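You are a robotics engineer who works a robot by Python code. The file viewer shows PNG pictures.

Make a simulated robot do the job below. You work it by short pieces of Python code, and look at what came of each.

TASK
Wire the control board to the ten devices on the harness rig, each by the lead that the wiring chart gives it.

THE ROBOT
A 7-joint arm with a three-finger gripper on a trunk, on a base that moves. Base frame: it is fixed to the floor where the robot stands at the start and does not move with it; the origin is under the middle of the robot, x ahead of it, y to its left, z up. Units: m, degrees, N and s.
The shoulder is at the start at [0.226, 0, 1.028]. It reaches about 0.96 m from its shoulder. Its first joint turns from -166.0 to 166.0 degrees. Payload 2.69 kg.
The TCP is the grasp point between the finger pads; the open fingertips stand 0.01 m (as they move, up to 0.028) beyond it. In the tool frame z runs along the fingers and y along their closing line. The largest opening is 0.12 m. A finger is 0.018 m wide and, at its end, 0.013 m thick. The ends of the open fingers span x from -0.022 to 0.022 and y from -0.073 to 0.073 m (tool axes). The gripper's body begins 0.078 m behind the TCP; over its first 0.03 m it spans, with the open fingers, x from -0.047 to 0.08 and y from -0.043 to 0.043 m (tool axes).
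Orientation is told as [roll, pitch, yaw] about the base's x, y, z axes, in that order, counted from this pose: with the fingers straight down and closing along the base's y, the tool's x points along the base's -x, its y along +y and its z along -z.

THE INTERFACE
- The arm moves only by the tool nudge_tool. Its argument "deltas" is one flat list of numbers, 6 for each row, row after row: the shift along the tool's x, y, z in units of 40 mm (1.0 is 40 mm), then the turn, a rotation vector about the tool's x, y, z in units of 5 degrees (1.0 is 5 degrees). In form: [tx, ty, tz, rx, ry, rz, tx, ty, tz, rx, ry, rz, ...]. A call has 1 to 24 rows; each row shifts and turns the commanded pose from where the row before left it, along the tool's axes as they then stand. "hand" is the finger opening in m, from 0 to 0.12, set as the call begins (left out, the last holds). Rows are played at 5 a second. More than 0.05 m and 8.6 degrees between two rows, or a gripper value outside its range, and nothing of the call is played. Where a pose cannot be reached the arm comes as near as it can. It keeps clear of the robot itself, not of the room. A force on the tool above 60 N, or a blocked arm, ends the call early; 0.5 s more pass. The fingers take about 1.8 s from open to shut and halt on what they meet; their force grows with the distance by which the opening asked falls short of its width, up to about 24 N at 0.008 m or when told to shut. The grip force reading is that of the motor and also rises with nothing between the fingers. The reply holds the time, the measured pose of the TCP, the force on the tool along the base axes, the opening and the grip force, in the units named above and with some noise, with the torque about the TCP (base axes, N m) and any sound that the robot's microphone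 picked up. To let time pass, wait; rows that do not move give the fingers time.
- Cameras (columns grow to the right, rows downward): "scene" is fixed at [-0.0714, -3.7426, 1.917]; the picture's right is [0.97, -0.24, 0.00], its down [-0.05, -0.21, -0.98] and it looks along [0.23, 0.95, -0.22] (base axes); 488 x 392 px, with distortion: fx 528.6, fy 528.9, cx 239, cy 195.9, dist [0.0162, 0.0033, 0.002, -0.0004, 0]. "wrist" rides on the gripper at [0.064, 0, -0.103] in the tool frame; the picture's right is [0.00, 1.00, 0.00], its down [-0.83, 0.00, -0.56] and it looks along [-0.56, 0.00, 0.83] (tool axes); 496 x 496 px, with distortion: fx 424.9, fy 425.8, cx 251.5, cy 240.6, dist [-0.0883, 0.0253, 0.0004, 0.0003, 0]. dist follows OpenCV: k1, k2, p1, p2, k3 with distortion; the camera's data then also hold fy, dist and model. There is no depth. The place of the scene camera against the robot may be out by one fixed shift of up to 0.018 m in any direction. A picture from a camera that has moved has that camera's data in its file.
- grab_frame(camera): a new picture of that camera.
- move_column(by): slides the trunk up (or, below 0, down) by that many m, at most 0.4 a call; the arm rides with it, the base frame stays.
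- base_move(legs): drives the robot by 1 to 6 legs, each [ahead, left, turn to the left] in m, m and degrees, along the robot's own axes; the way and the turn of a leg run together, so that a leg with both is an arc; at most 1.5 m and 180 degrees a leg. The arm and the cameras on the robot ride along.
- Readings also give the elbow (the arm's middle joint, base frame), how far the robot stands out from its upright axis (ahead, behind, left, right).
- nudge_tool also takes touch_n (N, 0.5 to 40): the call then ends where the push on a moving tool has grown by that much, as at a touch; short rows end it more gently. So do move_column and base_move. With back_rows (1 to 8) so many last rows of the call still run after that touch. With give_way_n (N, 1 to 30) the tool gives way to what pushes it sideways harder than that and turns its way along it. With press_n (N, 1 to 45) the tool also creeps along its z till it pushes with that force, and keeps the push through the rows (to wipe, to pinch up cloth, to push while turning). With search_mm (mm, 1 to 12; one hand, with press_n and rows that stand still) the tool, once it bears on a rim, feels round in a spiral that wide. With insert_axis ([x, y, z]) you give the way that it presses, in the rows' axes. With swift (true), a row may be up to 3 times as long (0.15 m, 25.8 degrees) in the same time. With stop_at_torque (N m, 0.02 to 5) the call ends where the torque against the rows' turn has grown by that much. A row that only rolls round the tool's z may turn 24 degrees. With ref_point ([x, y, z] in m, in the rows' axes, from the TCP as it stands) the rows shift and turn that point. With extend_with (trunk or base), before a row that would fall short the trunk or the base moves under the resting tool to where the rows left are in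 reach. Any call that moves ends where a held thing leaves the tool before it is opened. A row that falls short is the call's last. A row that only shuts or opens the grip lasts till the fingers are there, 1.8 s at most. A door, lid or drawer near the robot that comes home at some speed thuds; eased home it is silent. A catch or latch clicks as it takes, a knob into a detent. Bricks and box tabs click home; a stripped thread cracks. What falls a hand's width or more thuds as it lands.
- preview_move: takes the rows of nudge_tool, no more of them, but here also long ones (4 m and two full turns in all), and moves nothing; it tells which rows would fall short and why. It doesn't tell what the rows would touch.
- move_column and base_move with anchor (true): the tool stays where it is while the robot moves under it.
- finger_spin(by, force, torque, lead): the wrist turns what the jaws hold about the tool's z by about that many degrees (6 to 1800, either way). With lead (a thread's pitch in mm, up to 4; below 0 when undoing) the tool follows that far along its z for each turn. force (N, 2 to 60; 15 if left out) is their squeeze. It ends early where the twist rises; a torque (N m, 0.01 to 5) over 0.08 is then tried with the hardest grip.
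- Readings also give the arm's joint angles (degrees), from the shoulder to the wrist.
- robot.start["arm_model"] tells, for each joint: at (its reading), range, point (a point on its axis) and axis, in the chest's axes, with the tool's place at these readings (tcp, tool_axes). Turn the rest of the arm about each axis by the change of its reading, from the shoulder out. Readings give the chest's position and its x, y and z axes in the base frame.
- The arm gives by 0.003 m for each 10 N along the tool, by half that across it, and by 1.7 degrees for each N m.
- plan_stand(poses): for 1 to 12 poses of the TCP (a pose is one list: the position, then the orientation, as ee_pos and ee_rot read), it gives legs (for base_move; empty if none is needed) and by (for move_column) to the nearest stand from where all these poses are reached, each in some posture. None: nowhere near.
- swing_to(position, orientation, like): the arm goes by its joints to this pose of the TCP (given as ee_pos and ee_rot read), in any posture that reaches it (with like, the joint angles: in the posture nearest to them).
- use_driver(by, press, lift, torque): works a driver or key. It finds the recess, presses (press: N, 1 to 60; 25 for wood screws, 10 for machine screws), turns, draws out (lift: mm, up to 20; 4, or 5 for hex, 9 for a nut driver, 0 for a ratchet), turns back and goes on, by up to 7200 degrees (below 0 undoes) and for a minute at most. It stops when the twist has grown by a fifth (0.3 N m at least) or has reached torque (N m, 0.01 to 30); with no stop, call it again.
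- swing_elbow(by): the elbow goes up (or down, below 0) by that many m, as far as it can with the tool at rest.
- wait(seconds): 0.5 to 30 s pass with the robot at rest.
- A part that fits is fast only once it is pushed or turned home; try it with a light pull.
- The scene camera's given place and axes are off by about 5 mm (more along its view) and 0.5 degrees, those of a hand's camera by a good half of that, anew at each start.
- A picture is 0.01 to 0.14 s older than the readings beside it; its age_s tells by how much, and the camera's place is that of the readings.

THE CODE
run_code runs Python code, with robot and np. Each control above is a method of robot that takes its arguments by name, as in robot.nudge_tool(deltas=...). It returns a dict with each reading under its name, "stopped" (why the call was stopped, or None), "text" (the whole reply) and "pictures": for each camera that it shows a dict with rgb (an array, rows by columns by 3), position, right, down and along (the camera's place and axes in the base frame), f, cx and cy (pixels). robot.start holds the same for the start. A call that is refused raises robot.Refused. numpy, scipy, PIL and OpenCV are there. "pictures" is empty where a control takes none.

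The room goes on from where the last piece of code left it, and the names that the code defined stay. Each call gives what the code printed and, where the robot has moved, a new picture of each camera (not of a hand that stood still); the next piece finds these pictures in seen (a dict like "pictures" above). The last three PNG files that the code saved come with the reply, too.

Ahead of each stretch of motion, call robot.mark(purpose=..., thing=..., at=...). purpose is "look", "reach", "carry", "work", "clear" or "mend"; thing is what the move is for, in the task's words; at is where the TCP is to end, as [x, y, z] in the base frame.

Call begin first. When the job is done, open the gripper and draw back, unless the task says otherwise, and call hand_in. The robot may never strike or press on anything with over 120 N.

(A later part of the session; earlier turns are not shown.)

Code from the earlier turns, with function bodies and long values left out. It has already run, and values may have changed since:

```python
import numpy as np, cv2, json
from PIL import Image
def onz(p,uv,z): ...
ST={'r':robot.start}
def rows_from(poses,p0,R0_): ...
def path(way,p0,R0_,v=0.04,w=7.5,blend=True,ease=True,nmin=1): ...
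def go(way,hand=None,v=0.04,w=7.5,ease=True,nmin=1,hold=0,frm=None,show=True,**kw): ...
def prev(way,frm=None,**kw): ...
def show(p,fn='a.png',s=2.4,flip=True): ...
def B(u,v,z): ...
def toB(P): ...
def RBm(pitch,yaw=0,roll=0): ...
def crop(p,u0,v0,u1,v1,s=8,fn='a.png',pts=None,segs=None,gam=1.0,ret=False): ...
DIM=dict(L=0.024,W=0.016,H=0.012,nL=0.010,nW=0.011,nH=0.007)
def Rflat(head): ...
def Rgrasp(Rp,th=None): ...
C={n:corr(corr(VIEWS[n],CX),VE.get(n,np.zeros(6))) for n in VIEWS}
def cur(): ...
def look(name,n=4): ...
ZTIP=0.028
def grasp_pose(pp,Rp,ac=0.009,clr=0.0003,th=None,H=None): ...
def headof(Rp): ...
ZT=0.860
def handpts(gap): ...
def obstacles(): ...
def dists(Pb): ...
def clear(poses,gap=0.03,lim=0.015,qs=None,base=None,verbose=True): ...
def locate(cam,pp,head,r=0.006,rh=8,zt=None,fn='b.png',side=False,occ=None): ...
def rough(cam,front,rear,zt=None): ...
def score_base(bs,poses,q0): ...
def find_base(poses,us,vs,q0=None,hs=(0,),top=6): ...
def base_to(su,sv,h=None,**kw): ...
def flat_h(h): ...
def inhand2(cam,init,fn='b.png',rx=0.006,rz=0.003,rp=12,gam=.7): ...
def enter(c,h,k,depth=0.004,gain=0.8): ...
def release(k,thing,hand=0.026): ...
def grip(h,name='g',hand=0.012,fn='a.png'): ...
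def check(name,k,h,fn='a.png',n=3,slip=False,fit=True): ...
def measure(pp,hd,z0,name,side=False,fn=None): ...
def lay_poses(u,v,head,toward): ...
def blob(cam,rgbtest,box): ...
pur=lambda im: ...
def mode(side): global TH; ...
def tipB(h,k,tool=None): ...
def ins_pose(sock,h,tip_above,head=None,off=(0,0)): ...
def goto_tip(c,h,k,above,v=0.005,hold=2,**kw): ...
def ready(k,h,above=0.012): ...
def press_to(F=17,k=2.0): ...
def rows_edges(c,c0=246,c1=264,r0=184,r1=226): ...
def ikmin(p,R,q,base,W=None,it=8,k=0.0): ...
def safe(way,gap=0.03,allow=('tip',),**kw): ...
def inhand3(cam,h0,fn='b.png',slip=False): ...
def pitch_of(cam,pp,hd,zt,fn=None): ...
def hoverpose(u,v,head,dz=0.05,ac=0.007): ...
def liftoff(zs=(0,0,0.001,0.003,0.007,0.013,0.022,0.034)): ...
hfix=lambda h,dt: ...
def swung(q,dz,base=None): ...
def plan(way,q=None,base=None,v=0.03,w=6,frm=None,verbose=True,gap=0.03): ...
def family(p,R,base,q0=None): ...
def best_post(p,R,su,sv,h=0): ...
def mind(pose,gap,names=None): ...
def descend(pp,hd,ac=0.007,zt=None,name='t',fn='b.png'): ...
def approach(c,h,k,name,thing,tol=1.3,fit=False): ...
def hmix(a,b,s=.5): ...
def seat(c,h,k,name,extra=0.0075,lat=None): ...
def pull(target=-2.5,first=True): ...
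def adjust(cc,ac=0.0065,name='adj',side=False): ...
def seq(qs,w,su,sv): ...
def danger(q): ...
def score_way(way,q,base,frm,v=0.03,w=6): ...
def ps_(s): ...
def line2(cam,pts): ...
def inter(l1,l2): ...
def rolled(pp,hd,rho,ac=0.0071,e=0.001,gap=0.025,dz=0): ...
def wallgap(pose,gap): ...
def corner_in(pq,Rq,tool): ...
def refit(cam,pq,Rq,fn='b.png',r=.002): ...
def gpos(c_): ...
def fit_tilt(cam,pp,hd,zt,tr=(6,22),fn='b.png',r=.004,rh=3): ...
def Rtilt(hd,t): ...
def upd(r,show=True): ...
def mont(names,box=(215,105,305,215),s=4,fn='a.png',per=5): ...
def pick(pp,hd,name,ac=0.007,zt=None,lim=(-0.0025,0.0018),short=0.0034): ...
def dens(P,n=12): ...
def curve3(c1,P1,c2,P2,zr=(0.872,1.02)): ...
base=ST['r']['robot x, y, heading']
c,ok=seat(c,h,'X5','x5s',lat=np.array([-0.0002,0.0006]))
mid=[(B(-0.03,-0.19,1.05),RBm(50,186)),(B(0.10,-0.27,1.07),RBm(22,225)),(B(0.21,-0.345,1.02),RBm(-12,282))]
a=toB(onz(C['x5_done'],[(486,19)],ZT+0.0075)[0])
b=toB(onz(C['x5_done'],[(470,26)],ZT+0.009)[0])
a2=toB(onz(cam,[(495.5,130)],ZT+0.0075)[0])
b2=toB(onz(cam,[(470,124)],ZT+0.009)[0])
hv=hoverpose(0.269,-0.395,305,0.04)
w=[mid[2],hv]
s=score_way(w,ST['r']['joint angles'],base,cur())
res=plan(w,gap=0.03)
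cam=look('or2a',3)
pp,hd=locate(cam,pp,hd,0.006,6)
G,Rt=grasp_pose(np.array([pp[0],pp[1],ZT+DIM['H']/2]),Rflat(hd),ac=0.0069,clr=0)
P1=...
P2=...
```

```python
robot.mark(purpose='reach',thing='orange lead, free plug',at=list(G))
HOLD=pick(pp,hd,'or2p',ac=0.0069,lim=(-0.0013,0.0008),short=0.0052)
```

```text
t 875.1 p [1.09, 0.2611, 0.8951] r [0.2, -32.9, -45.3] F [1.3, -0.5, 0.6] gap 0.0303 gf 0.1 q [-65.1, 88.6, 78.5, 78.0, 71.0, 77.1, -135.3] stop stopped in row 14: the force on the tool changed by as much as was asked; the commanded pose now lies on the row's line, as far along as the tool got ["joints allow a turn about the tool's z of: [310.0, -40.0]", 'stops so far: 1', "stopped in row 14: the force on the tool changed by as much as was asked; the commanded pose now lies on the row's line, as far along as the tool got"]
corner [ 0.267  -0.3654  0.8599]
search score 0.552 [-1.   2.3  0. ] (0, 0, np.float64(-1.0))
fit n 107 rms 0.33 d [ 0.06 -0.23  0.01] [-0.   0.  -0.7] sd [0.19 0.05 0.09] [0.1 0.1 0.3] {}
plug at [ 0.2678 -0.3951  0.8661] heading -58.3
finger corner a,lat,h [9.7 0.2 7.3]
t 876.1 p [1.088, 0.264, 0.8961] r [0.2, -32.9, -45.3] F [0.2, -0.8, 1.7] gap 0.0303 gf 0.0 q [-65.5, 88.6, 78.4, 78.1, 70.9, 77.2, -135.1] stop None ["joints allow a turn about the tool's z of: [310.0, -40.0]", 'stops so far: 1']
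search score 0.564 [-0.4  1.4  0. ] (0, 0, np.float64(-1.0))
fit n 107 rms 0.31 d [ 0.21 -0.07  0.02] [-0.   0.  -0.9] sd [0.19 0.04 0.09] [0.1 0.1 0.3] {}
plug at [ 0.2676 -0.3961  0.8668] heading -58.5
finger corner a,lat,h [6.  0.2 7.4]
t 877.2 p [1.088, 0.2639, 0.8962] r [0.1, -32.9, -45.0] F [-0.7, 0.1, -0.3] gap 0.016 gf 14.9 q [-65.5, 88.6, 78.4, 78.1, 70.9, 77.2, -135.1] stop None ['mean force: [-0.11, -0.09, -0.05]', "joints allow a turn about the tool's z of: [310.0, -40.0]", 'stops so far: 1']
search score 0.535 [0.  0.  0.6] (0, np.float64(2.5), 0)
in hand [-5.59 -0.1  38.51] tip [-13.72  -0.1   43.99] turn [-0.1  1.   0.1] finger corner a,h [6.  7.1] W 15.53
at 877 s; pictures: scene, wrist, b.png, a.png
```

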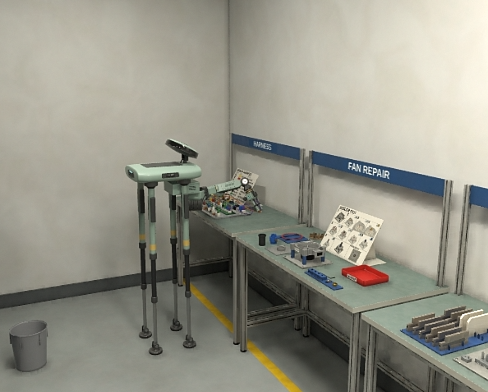

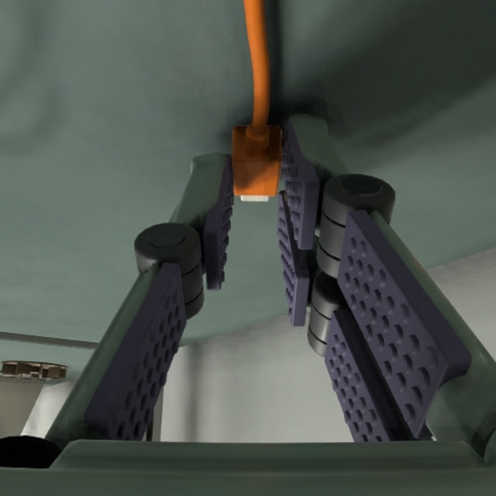

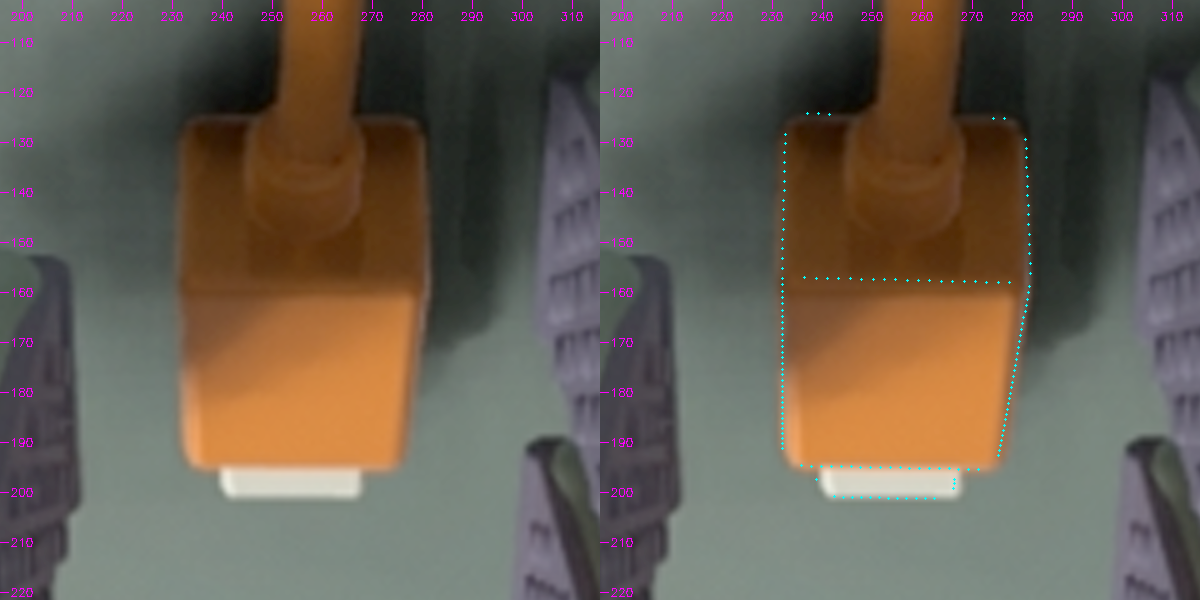

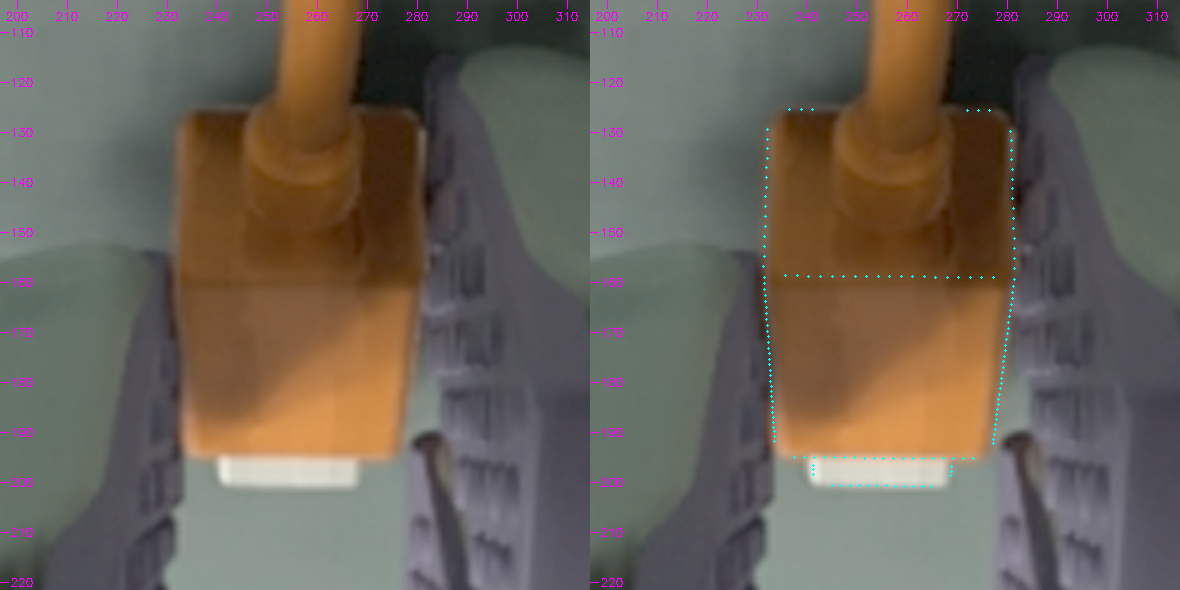

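```python
TH=34;ST['head']=0
robot.mark(purpose='carry',thing='orange lead to SPARK UNIT',at=list(ins_pose('SPARK',HOLD,0.003)[0]))
liftoff()
TH=33
h2=inhand3(look('or2l',3),HOLD);HOLD=hmix(HOLD,h2,.5);TH=34
TS,RS=ready('SPARK',HOLD)[0];print(toB(TS))
w1=[(B(0.225,-0.355,0.99),RBm(-20,290)),(B(0.155,-0.335,1.04),RBm(15,245)),(B(0.095,-0.315,1.045),RBm(45,198)),(TS+[0,0,0.04],RS)]
w3=[(TS,RS),(ins_pose('SPARK',HOLD,0.003)[0],RS)]
ps_(score_way(w1+w3,ST['r']['joint angles'],base,cur()));plan(w1+w3[:1],gap=0.016);print(prev(w1+w3))
X5top=B(0,-0.168,0.93)
print([round(float(np.linalg.norm(p_+R_@(HOLD[0]-HOLD[1][:,0]*0.05)-X5top)),3) for p_,R_ in path(w1,*cur(),0.03,6)])
print(mind(ins_pose('SPARK',HOLD,-0.0098),0.016),mind(ins_pose('SPARK',HOLD,-0.0098),0.021))
```

```text
t 879.2 p [1.0908, 0.2629, 0.9305] r [0.1, -32.9, -45.2] F [-0.3, -0.5, 0.6] gap 0.016 gf 14.8 q [-64.3, 91.4, 76.6, 76.1, 68.9, 79.5, -135.6] stop None ["joints allow a turn about the tool's z of: [310.0, -40.0]", 'stops so far: 1']
search score 0.564 [0.  0.  0.3] (0, np.float64(2.0), 0)
in hand [-5.6  -0.07 38.52] tip [-13.7   -0.08  44.03] turn [-0.1  1.2  0.1] finger corner a,h [6. 7.] W 15.46
[ 0.0792 -0.3111  0.9767]
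  danger -1.6 margin 10.9 err 0.000 rows 29 [-110.   77.   77.  136.  114.   58.  -28.] worst [-77. 112.]
plan: err 0.000 margin 11 elbow z 0.98 elbow by body z 1.18 [-108.   81.   71.  135.  108.   60.  -29.] rows 28 near {('body', 'elbow'): (0, np.float64(1.18))}
every row is in reach
[0.302, 0.289, 0.277, 0.269, 0.263, 0.259, 0.255, 0.252, 0.249, 0.246, 0.245, 0.243, 0.243, 0.241, 0.24, 0.238, 0.237, 0.235, 0.234, 0.233, 0.231, 0.23, 0.228, 0.223, 0.218, 0.213, 0.21]
{'plug X7': ('palm', 15.7), 'plug X8': ('back', 11.6), 'plug X9': ('back', 11.6), 'plug X10': ('palm', 20.7), 'socket SPARK': ('tip', 0.8), 'dev SPARK': ('tip', 2.1), 'dev DIV': ('tip', 13.9)} {'plug X7': ('palm', 15.7), 'plug X8': ('back', 11.6), 'plug X9': ('back', 11.6), 'plug X10': ('palm', 20.7), 'socket SPARK': ('tip', 0.8), 'dev SPARK': ('tip', -0.4), 'dev DIV': ('tip', 11.4)}
at 879 s; pictures: scene, wrist, b.png
```

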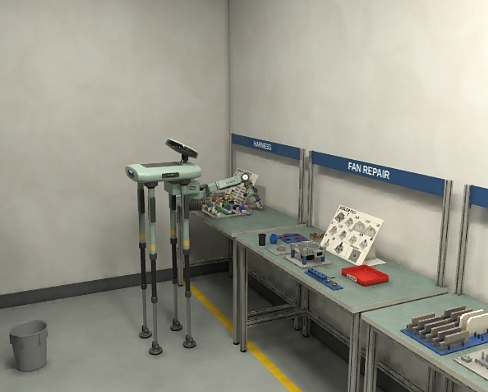

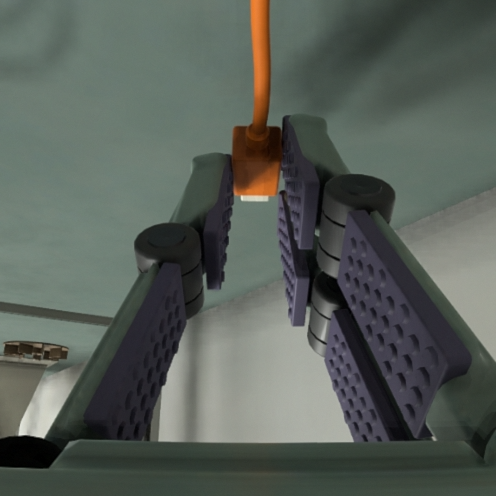

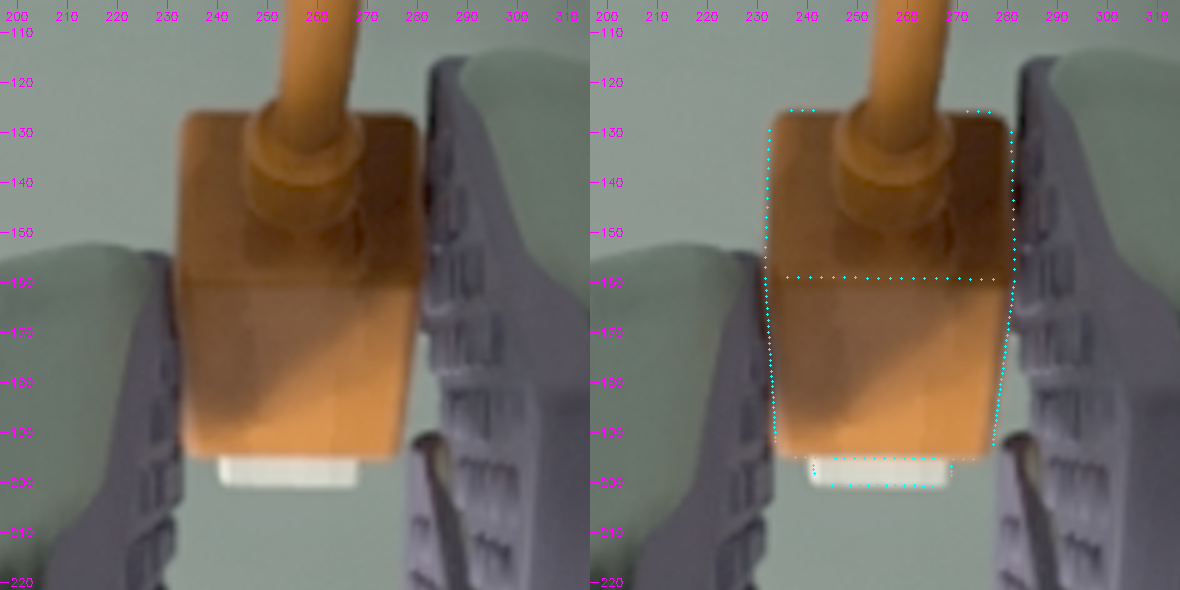

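```python
q=ST['r']['joint angles'];out=[]
for z1,p1,y1 in [(0.985,-25,280),(0.985,-10,285),(0.975,-20,270)]:
  for u2,z2,p2,y2 in [(0.17,1.02,20,235),(0.19,1.01,25,240),(0.19,1.02,5,225),(0.17,1.02,35,240),(0.19,1.02,30,220)]:
    w=[(B(0.232,-0.355,z1),RBm(p1,y1)),(B(u2,-0.33,z2),RBm(p2,y2)),(B(0.11,-0.315,1.035),RBm(50,192)),(TS+[0,0,0.04],RS)]
    s=score_way(w,q,base,cur());out.append((s[0],s[1],s[3],(z1,p1,y1,u2,z2,p2,y2),w))
for o in sorted(out,key=lambda o:o[0])[:8]: print('%.1f %.1f %d'%o[:3],o[3])
```

```text
-8.1 9.6 27 (0.985, -25, 280, 0.19, 1.02, 5, 225)
-7.9 9.5 28 (0.975, -20, 270, 0.19, 1.02, 5, 225)
-7.1 11.2 28 (0.985, -10, 285, 0.19, 1.02, 5, 225)
-3.9 12.1 27 (0.975, -20, 270, 0.19, 1.02, 30, 220)
-3.9 13.6 27 (0.985, -25, 280, 0.19, 1.02, 30, 220)
-3.4 12.9 27 (0.985, -25, 280, 0.17, 1.02, 20, 235)
-3.4 11.9 27 (0.975, -20, 270, 0.17, 1.02, 20, 235)
-2.4 12.2 27 (0.985, -10, 285, 0.19, 1.02, 30, 220)
at 879 s; pictures: none, as the robot has not moved
```

```python
w1=sorted(out,key=lambda o:o[0])[0][4]
res=plan(w1,gap=0.016);t=prev(w1);print(t);print([m for m in [mind(x,0.016) for x in path(w1,*cur(),0.03,6)] if m])
assert not res and 'every row' in t
r=go(w1,v=0.025,w=6,hold=2)
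c,h=check('spa','SPARK',HOLD);show(c,'b.png',flip=False)
```

```text
plan: err 0.000 margin 10 elbow z 1.00 elbow by body z 1.14 [-106.   83.   65.  133.  103.   63.  -29.] rows 27 near {}
every row is in reach
[]
t 880.9 p [1.0644, 0.2769, 0.9767] r [0.7, -26.8, -64.5] F [-0.5, 0.4, 0.1] gap 0.0091 gf 0.0 q [-59.5, 97.3, 75.0, 64.9, 64.9, 95.5, -115.4] stop stopped in row 6: the held thing left the tool; the commanded pose is now the measured one ["joints allow a turn about the tool's z of: [290.0, -60.0]", 'stops so far: 1', 'stopped in row 6: the held thing left the tool; the commanded pose is now the measured one']
Traceback (most recent call last):
  File "code306", line 4, in <module>
    r=go(w1,v=0.025,w=6,hold=2)
  File "code5", line 49, in go
    r=upd(robot.nudge_tool(**a),show)
  File "code239", line 4, in upd
    if r['stopped'] and ('held thing left' in r['stopped'] or 'blocked' in r['stopped']): raise RuntimeError(r['stopped'])
                                                                                          ^^^^^^^^^^^^^^^^^^^^^^^^^^^^^^^^
RuntimeError: stopped in row 6: the held thing left the tool; the commanded pose is now the measured one
at 881 s; pictures: scene, wrist
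```

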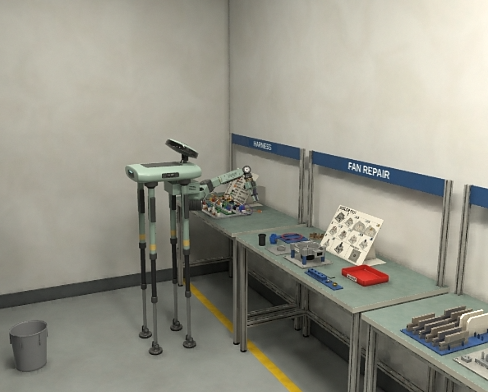

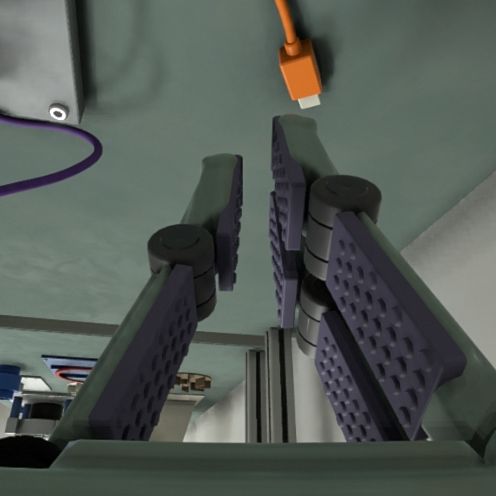

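```python
TH=33
cam=look('or3a',3)
pp,hd=rough(cam,(306,94),(297,58))
pp,hd=locate(cam,pp,hd,0.006,9)
a_,b_,tu=pitch_of(cam,pp,hd,ZT,fn='a.png')
# compare the two grips
ims=[crop(C[k],222,110,292,215,6,None,ret=True,gam=.7) for k in ('orLl','or2l','whl','wh2l')]
Image.fromarray(np.hstack(ims)).save('c.png')
print(ZTIP)
```

```text
search score 0.655 [ 0.4303 -0.4271  0.    ] (0, 0, np.float64(3.0))
fit n 124 rms 0.33 d [-0.14  0.11  0.02] [ 0.1  0.  -0.4] sd [0.12 0.06 0.1 ] [0.1 0.1 0.3] {}
plug at [ 0.2733 -0.3943  0.8666] heading -55.9
search score 0.660 [ 0.2  -0.01  0.  ] (0, np.float64(0.0), 0)
fit n 124 rms 0.33 d [-0.24  0.02  0.07] [ 0.1  0.3 -0. ] sd [0.14 0.06 0.14] [0.2 0.5 0.3] {}
tail up 0.3
0.028
at 881 s; pictures: b.png, a.png, c.png
```

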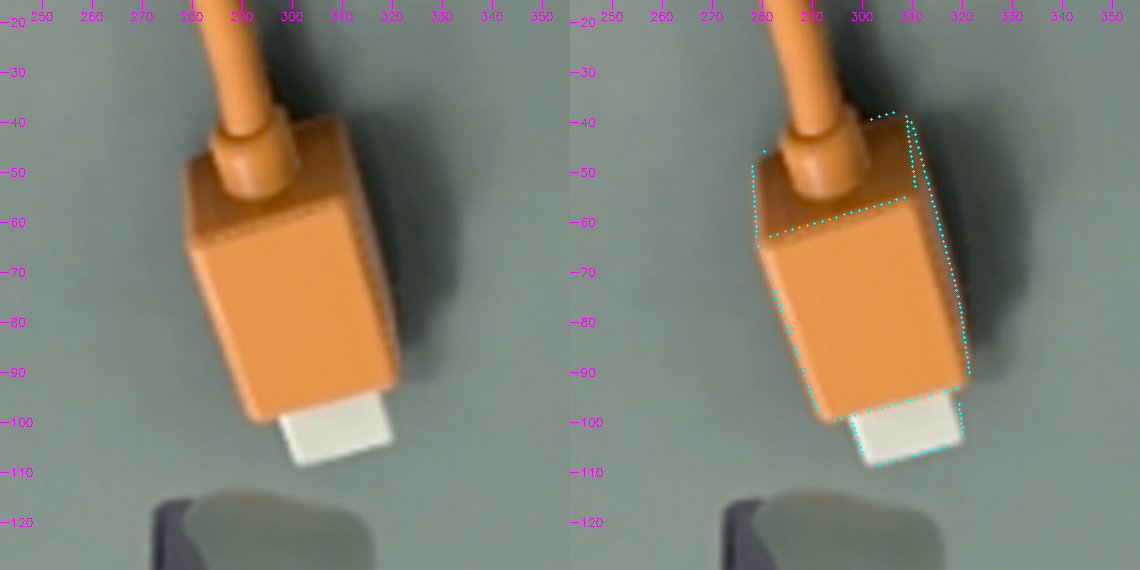

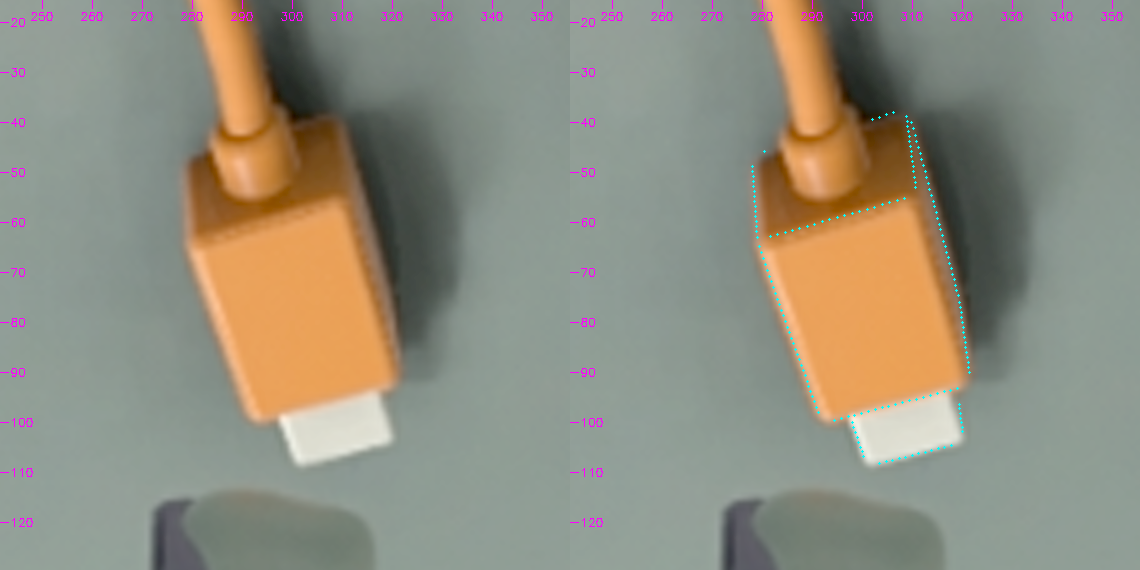

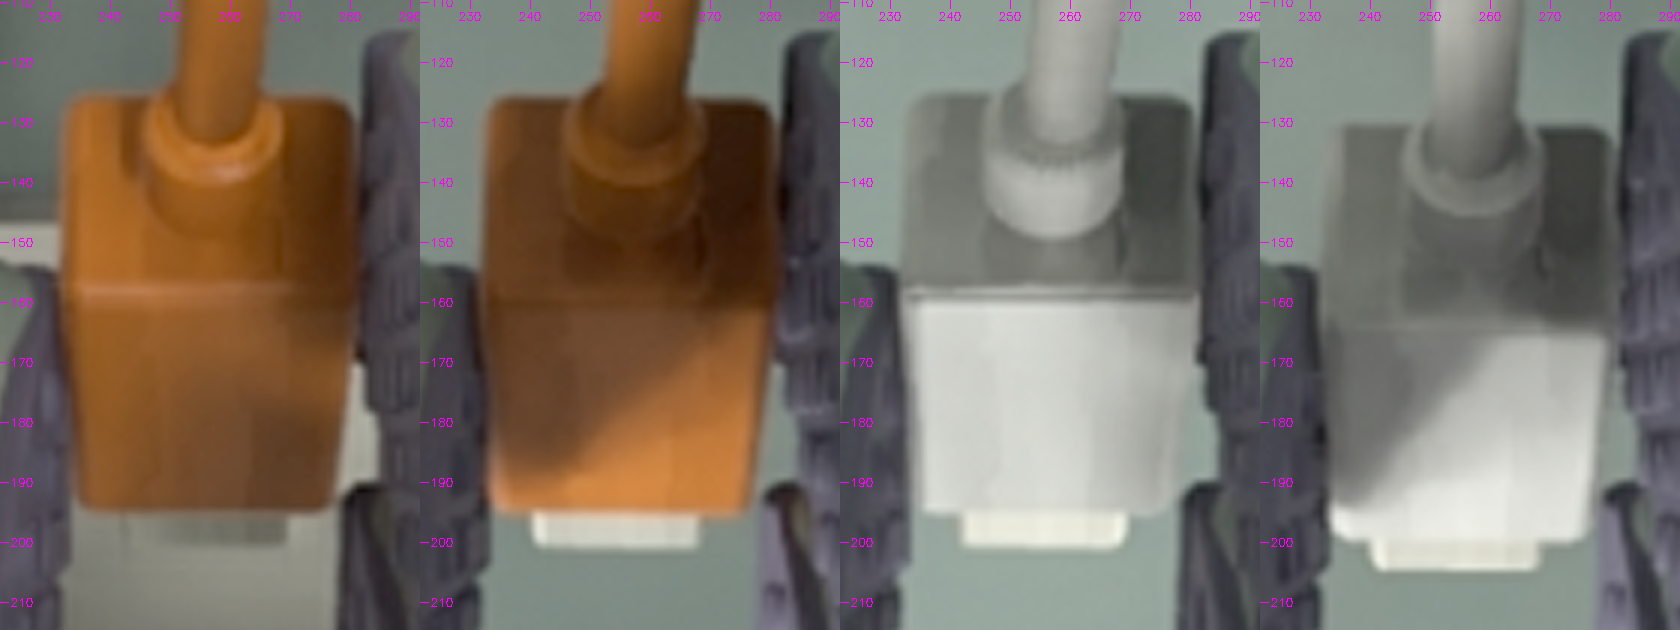

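```python
ks=[k for k in C if C[k].get('gap',1)<0.0175 and (k.endswith('l') or k.endswith('g'))]
print(ks)
kl=[k for k in ks if k.endswith('l')]
tiles=[]
for k in kl:
    im=crop(C[k],222,112,292,212,4,None,ret=True,gam=.6);cv2.putText(im,'%s %.1f'%(k,C[k]['gap']*1e3),(60,390),0,0.7,(255,255,0),2)
    for v_ in (125,158,195): cv2.line(im,(0,int((v_-112+.5)*4)),(25,int((v_-112+.5)*4)),(0,255,255),1)
    cv2.line(im,(int((255.5-222+.5)*4),340),(int((255.5-222+.5)*4),370),(0,255,255),1)
    tiles.append(im)
while len(tiles)%6: tiles.append(np.zeros_like(tiles[0]))
Image.fromarray(np.vstack([np.hstack(tiles[i:i+6]) for i in range(0,len(tiles),6)])).save('a.png')
```

```text
['w43g', 'w55g', 'bl2g', 'bl_hang', 'bl3g', 'br1g', 'br_hang', 'br2g', 'bk1g', 'bk_hang', 'bk2g', 'rd1g', 'rd_hang', 'rd2g', 'grg', 'grl', 'gr2g', 'gr2l', 'gng', 'gnl', 'gn2g', 'gn2l', 'gn3g', 'gn3l', 'gn4g', 'gn4l', 'whg', 'whl', 'wh2g', 'wh2l', 'orLpg', 'orLl', 'or2pg', 'or2l']
at 881 s; pictures: a.png
```

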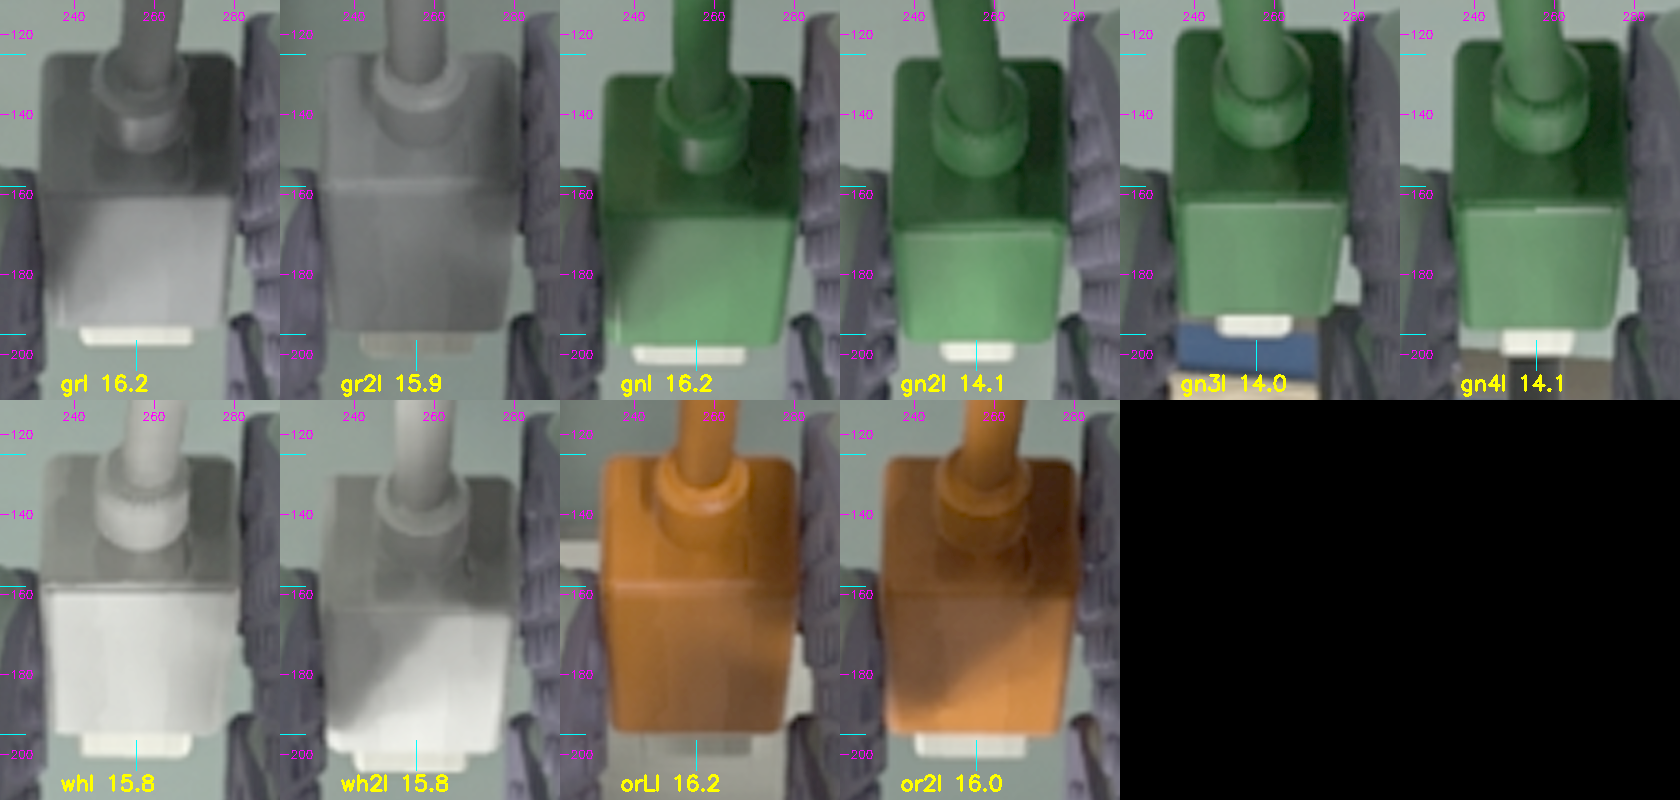

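```python
G,Rt=grasp_pose(np.array([pp[0],pp[1],ZT+DIM['H']/2]),Rflat(hd),ac=0.0069,clr=0)
robot.mark(purpose='mend',thing='orange lead, free plug (slipped from the fingers)',at=list(G))
w=[(G+[0,0,0.04],Rt),(G+[0,0,0.014],Rt)]
s=score_way(w,ST['r']['joint angles'],base,cur());res=plan(w,gap=0.03);assert s[0]<0 and not res
r=go(w,hand=0.03,v=0.016,w=6,hold=2)
cam=look('or3b',3)
pp,hd=locate(cam,pp,hd,0.005,5)
p,R=cam['tool'];print('hand heading',headof(R@Rgrasp(np.eye(3)).T),'corner',(corner_in(pp,Rflat(hd),cam['tool'])*1e3).round(1))
```

```text
plan: err 0.000 margin 21 elbow z 1.04 elbow by body z 0.00 [ -64.   90.   78.   76.   70.   78. -135.] rows 6 near {}
t 882.8 p [1.0902, 0.2646, 0.9108] r [0.1, -32.9, -44.9] F [-0.9, -0.6, 0.5] gap 0.0303 gf 0.0 q [-64.8, 90.4, 78.4, 76.8, 69.3, 77.6, -135.2] stop None ['mean force: [0.09, 0.13, -0.15]', "joints allow a turn about the tool's z of: [310.0, -40.0]", 'stops so far: 1']
search score 0.557 [ 0.5704 -0.0485  0.    ] (0, 0, np.float64(-2.0))
fit n 110 rms 0.41 d [0.06 0.04 0.03] [0.  0.  0.6] sd [0.18 0.05 0.1 ] [0.1 0.1 0.3] {}
plug at [ 0.2734 -0.395   0.8666] heading -57.3
hand heading -56.33896980547994 corner [ 5.3 -0.5 22.7]
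at 883 s; pictures: scene, wrist, b.png
```

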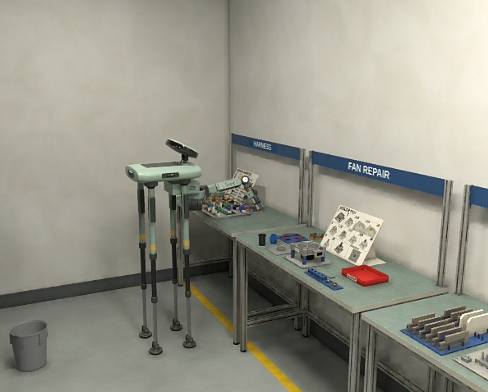

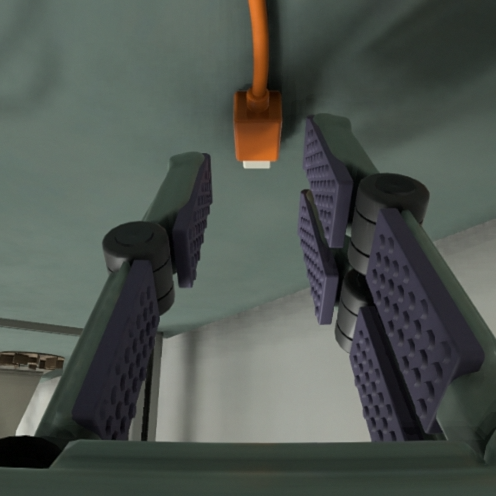

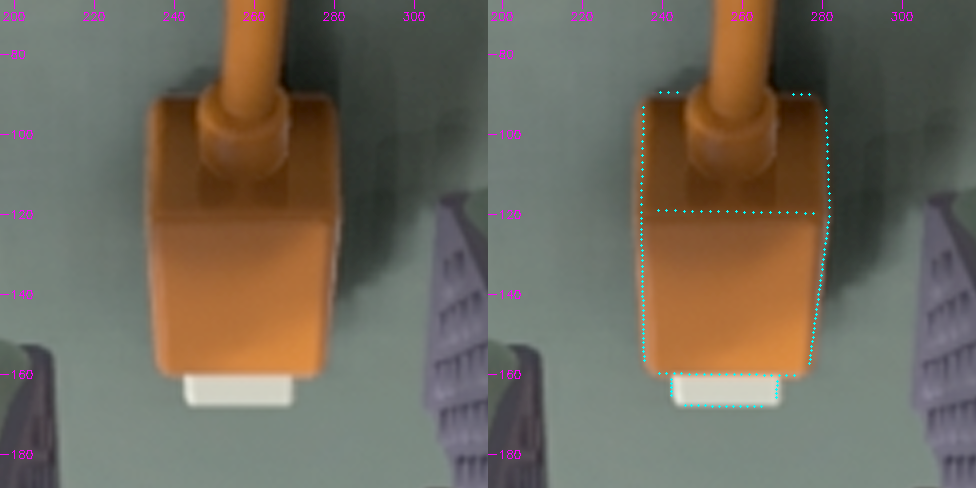

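```python
h,cc=descend(pp,-57.2,0.0056,None,'or3t')
print(ST['touched'],cc)
```

```text
t 885.1 p [1.091, 0.2635, 0.8952] r [-0.3, -33.3, -45.1] F [-0.2, -1.1, 1.5] gap 0.0303 gf 0.1 q [-64.8, 89.2, 79.1, 76.7, 69.6, 76.9, -134.2] stop stopped in row 9: the force on the tool changed by as much as was asked; the commanded pose now lies on the row's line, as far along as the tool got ["joints allow a turn about the tool's z of: [300.0, -40.0]", 'stops so far: 1', "stopped in row 9: the force on the tool changed by as much as was asked; the commanded pose now lies on the row's line, as far along as the tool got"]
corner [ 0.2701 -0.364   0.8614]
search score 0.573 [0.2 0.2 0. ] (0, 0, np.float64(0.5))
fit n 108 rms 0.28 d [0.1  0.09 0.04] [-0.   0.   0.1] sd [0.18 0.04 0.09] [0.1 0.1 0.2] {}
plug at [ 0.2739 -0.395   0.8677] heading -56.6
finger corner a,lat,h [ 6.8 -1.1  7.5]
True [ 0.0068 -0.0011  0.0075]
at 885 s; pictures: scene, wrist, b.png
```

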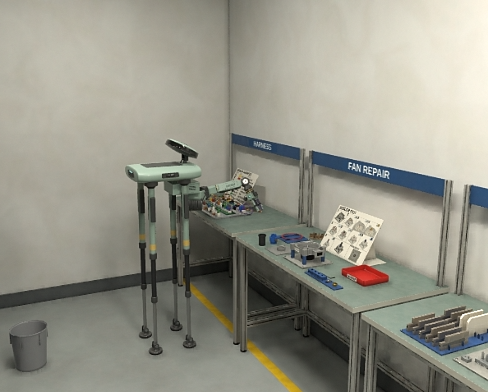

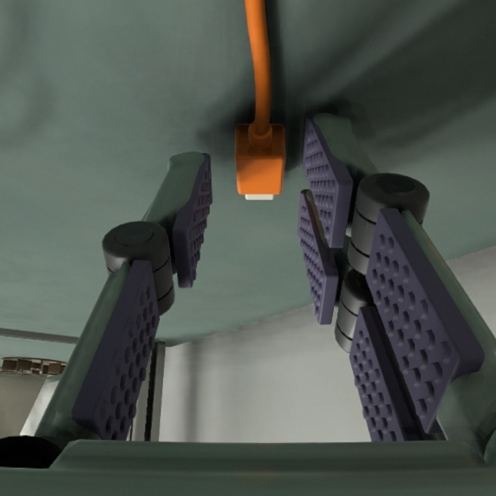

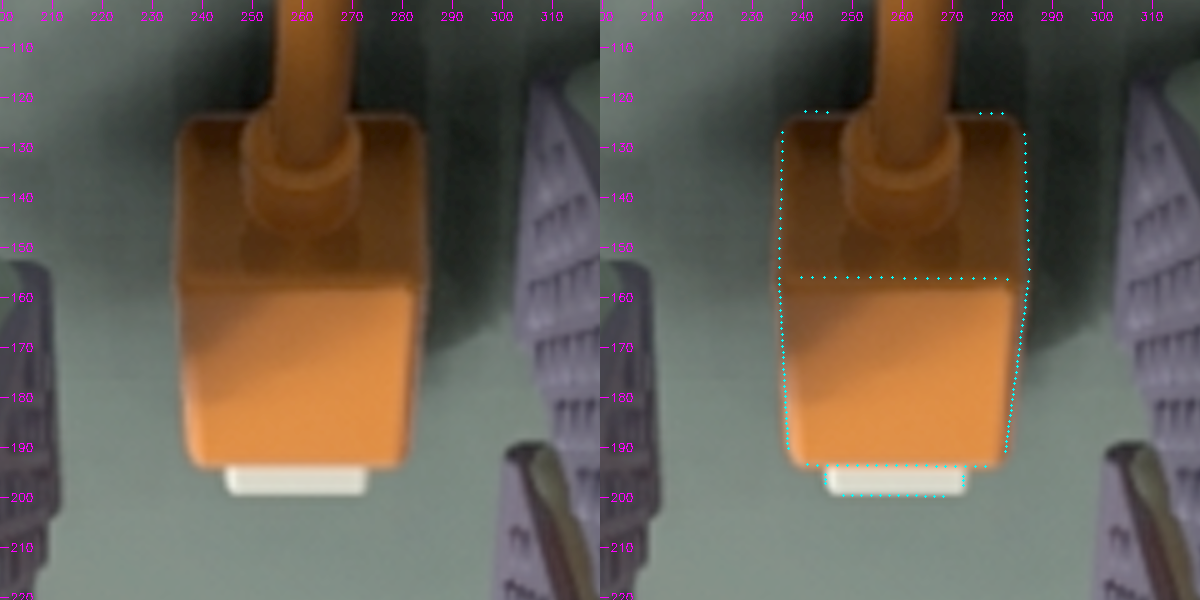

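```python
p,R=cur()
upd(robot.nudge_tool(deltas=rows_from([(p-[0,0,0.0005],R)]*4,p,R),hand=0.0102))
camg=look('or3g',3);ST['grip']=camg;HOLD=inhand3(camg,h,fn='a.png')
TH=34
robot.mark(purpose='carry',thing='orange lead to SPARK UNIT',at=list(ins_pose('SPARK',HOLD,0.003)[0]))
liftoff()
TH=33
h2=inhand3(look('or3l',3),HOLD);HOLD=hmix(HOLD,h2,.5);TH=34
TS,RS=ready('SPARK',HOLD)[0];print(toB(TS))
q=ST['r']['joint angles'];out=[]
for z1,p1,y1 in [(0.98,-22,280),(0.98,-12,280)]:
  for u2,z2,p2,y2 in [(0.21,1.01,8,228),(0.22,1.005,15,230),(0.20,1.015,12,222)]:
   for u3,v3 in [(0.17,-0.32),(0.15,-0.32)]:
    w=[(B(0.24,-0.355,z1),RBm(p1,y1)),(B(u2,-0.335,z2),RBm(p2,y2)),(B(u3,v3,1.025),RBm(48,192)),(TS+[0,0,0.04],RS)]
    s=score_way(w,q,base,cur());out.append((s[0],s[1],s[3],(z1,p1,y1,u2,z2,p2,y2,u3),w))
for o in sorted(out,key=lambda o:o[0])[:8]: print('%.1f %.1f %d'%o[:3],o[3])
```

```text
t 886.5 p [1.0904, 0.2644, 0.8953] r [-0.2, -33.4, -45.1] F [1.2, -0.1, 2.8] gap 0.0161 gf 15.2 q [-65.0, 89.0, 79.2, 76.8, 69.6, 76.8, -134.0] stop None ['mean force: [0.39, 0.38, 2.49]', "joints allow a turn about the tool's z of: [300.0, -40.0]", 'stops so far: 1']
search score 0.533 [0.  0.  1.5] (0, np.float64(0.5), 0)
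in hand [-5.6  -0.01 37.04] tip [-13.71  -0.01  42.54] turn [-0.1  1.1 -0. ] finger corner a,h [6.8 5.8] W 15.44
t 888.6 p [1.0915, 0.2643, 0.929] r [-0.1, -33.2, -45.1] F [0.0, -0.7, -1.3] gap 0.0161 gf 15.1 q [-64.2, 91.9, 77.4, 75.3, 67.7, 79.1, -134.9] stop None ["joints allow a turn about the tool's z of: [310.0, -40.0]", 'stops so far: 1']
search score 0.571 [0.   0.   0.45] (0, np.float64(2.0), 0)
in hand [-5.63 -0.01 37.02] tip [-13.68  -0.01  42.61] turn [-0.1  1.8 -0. ] finger corner a,h [6.8 5.6] W 15.37
[ 0.0806 -0.3111  0.976 ]
-7.4 12.2 28 (0.98, -22, 280, 0.21, 1.01, 8, 228, 0.17)
-7.2 13.1 28 (0.98, -22, 280, 0.2, 1.015, 12, 222, 0.17)
-7.1 12.2 27 (0.98, -22, 280, 0.21, 1.01, 8, 228, 0.15)
-7.0 13.1 27 (0.98, -22, 280, 0.2, 1.015, 12, 222, 0.15)
-6.8 13.1 28 (0.98, -12, 280, 0.21, 1.01, 8, 228, 0.17)
-6.6 14.0 28 (0.98, -12, 280, 0.2, 1.015, 12, 222, 0.17)
-6.5 13.1 27 (0.98, -12, 280, 0.21, 1.01, 8, 228, 0.15)
-6.4 14.0 27 (0.98, -12, 280, 0.2, 1.015, 12, 222, 0.15)
at 889 s; pictures: scene, wrist, a.png, b.png
```

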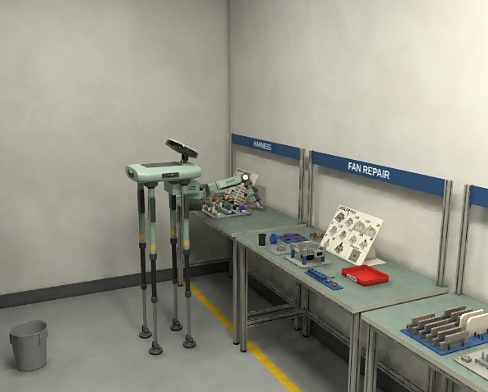

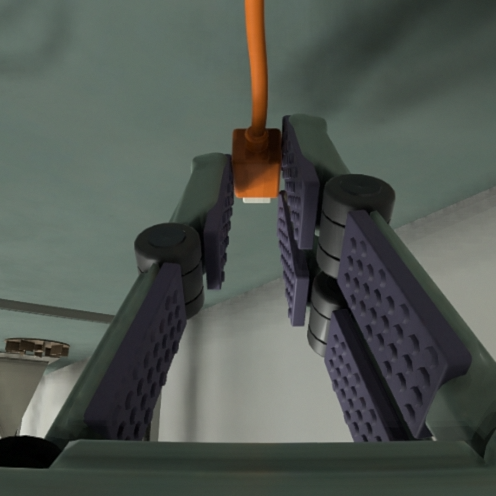

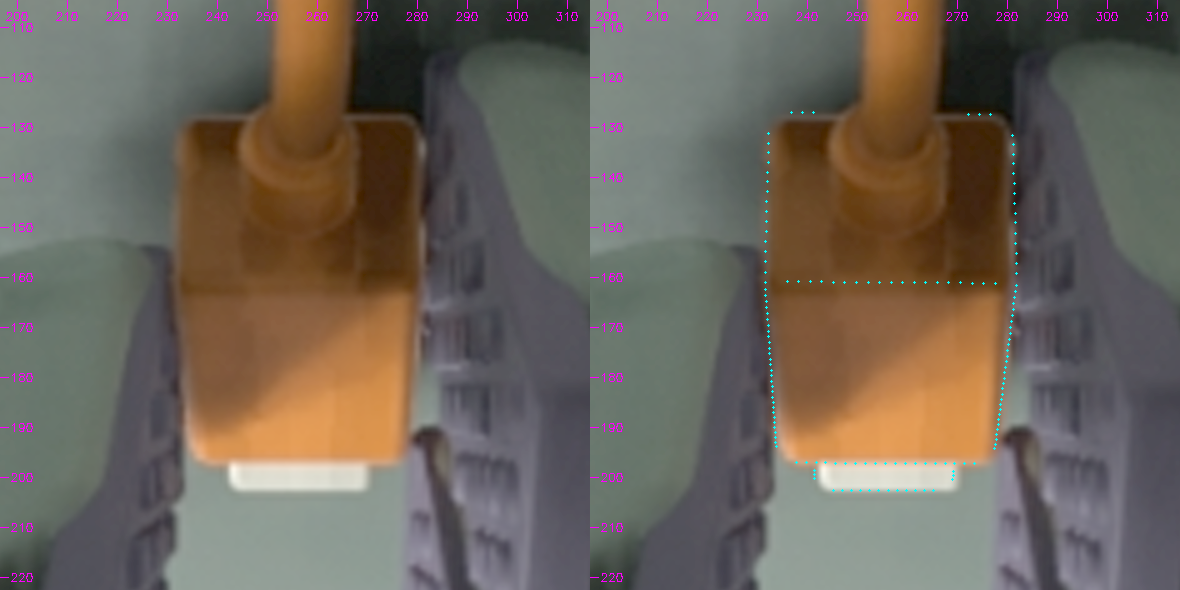

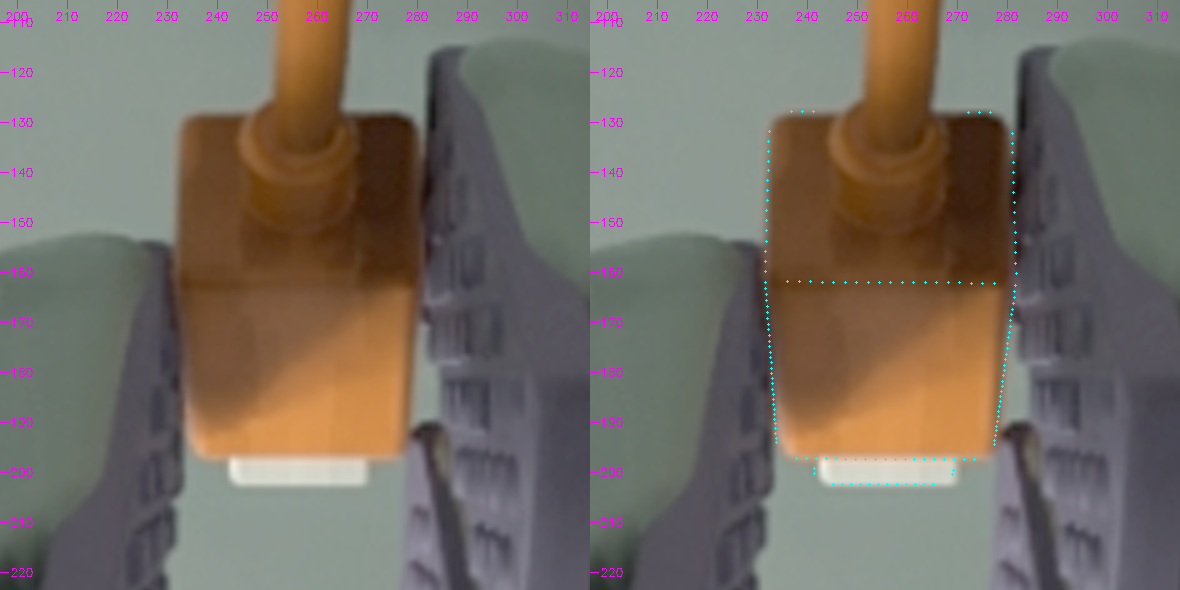

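```python
TH=33
h0=(h[0]+h[1][:,0]*0.0011,h[1])
HOLD=hmix(inhand3(camg,h0,fn=None),inhand3(C['or3l'],h0,fn=None),.5);TH=34
TS,RS=ready('SPARK',HOLD)[0]
w1=sorted(out,key=lambda o:o[0])[0][4][:-1]+[(TS+[0,0,0.04],RS)]
res=plan(w1,gap=0.016);t=prev(w1);print(t);print([m for m in [mind(x,0.016) for x in path(w1,*cur(),0.03,6)] if m])
print([round(float(np.linalg.norm(p_+R_@(HOLD[0]-HOLD[1][:,0]*0.05)-X5top)),3) for p_,R_ in path(w1,*cur(),0.03,6)][::3])
assert not res and 'every row' in t
r=go(w1,v=0.017,w=4.3,hold=2)
c,h=check('spa','SPARK',HOLD);show(c,'b.png',flip=False)
```

```text
search score 0.558 [0.   0.   1.35] (0, np.float64(2.5), 0)
in hand [-6.21  0.   38.1 ] tip [-14.24   0.01  43.72] turn [-0.  2. -0.] finger corner a,h [5.7 6.1] W 15.56
search score 0.573 [0.   0.   1.35] (0, np.float64(2.5), 0)
in hand [-6.2  -0.01 38.11] tip [-14.29   0.    43.64] turn [-0.   1.4 -0. ] finger corner a,h [5.7 6.3] W 15.50
plan: err 0.000 margin 12 elbow z 1.03 elbow by body z 1.15 [-108.   88.   67.  132.  101.   59.  -29.] rows 28 near {}
every row is in reach
[]
[0.308, 0.289, 0.282, 0.281, 0.282, 0.282, 0.279, 0.276, 0.257, 0.21]
t 893.3 p [1.0336, 0.2925, 1.0106] r [0.2, 9.2, -121.6] F [-0.3, 0.3, -1.0] gap 0.0163 gf 14.8 q [-60.7, 108.6, 79.5, 78.9, 81.7, 99.6, -67.0] stop None ["joints allow a turn about the tool's z of: [240.0, -110.0]", 'stops so far: 1']
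t 897.3 p [0.9022, 0.2909, 1.017] r [0.1, 55.0, -168.4] F [0.2, 0.6, -0.8] gap 0.0163 gf 15.6 q [-107.7, 86.8, 66.0, 132.8, 100.9, 60.2, -29.4] stop None ['mean force: [-0.21, -0.11, 0.44]', "joints allow a turn about the tool's z of: [200.0, -150.0]", 'stops so far: 1']
search score 0.543 [ 0.  0. -0.] (0, np.float64(0.5), 0)
in hand [-6.18  0.03 38.13] tip [-14.25   0.04  43.69] turn [ 0.   0.5 -0.1] finger corner a,h [5.8 6.3] W 15.43
reg {'SPARK': 27} rms 0.12 shift [-2.15 -2.12 -0.32] [-0.11  0.11 -0.08]
tip rel socket mm [-2.74  0.48 81.6 ] tilt [-0.3  0.4  0.1]
at 897 s; pictures: scene, wrist, a.png, b.png
```

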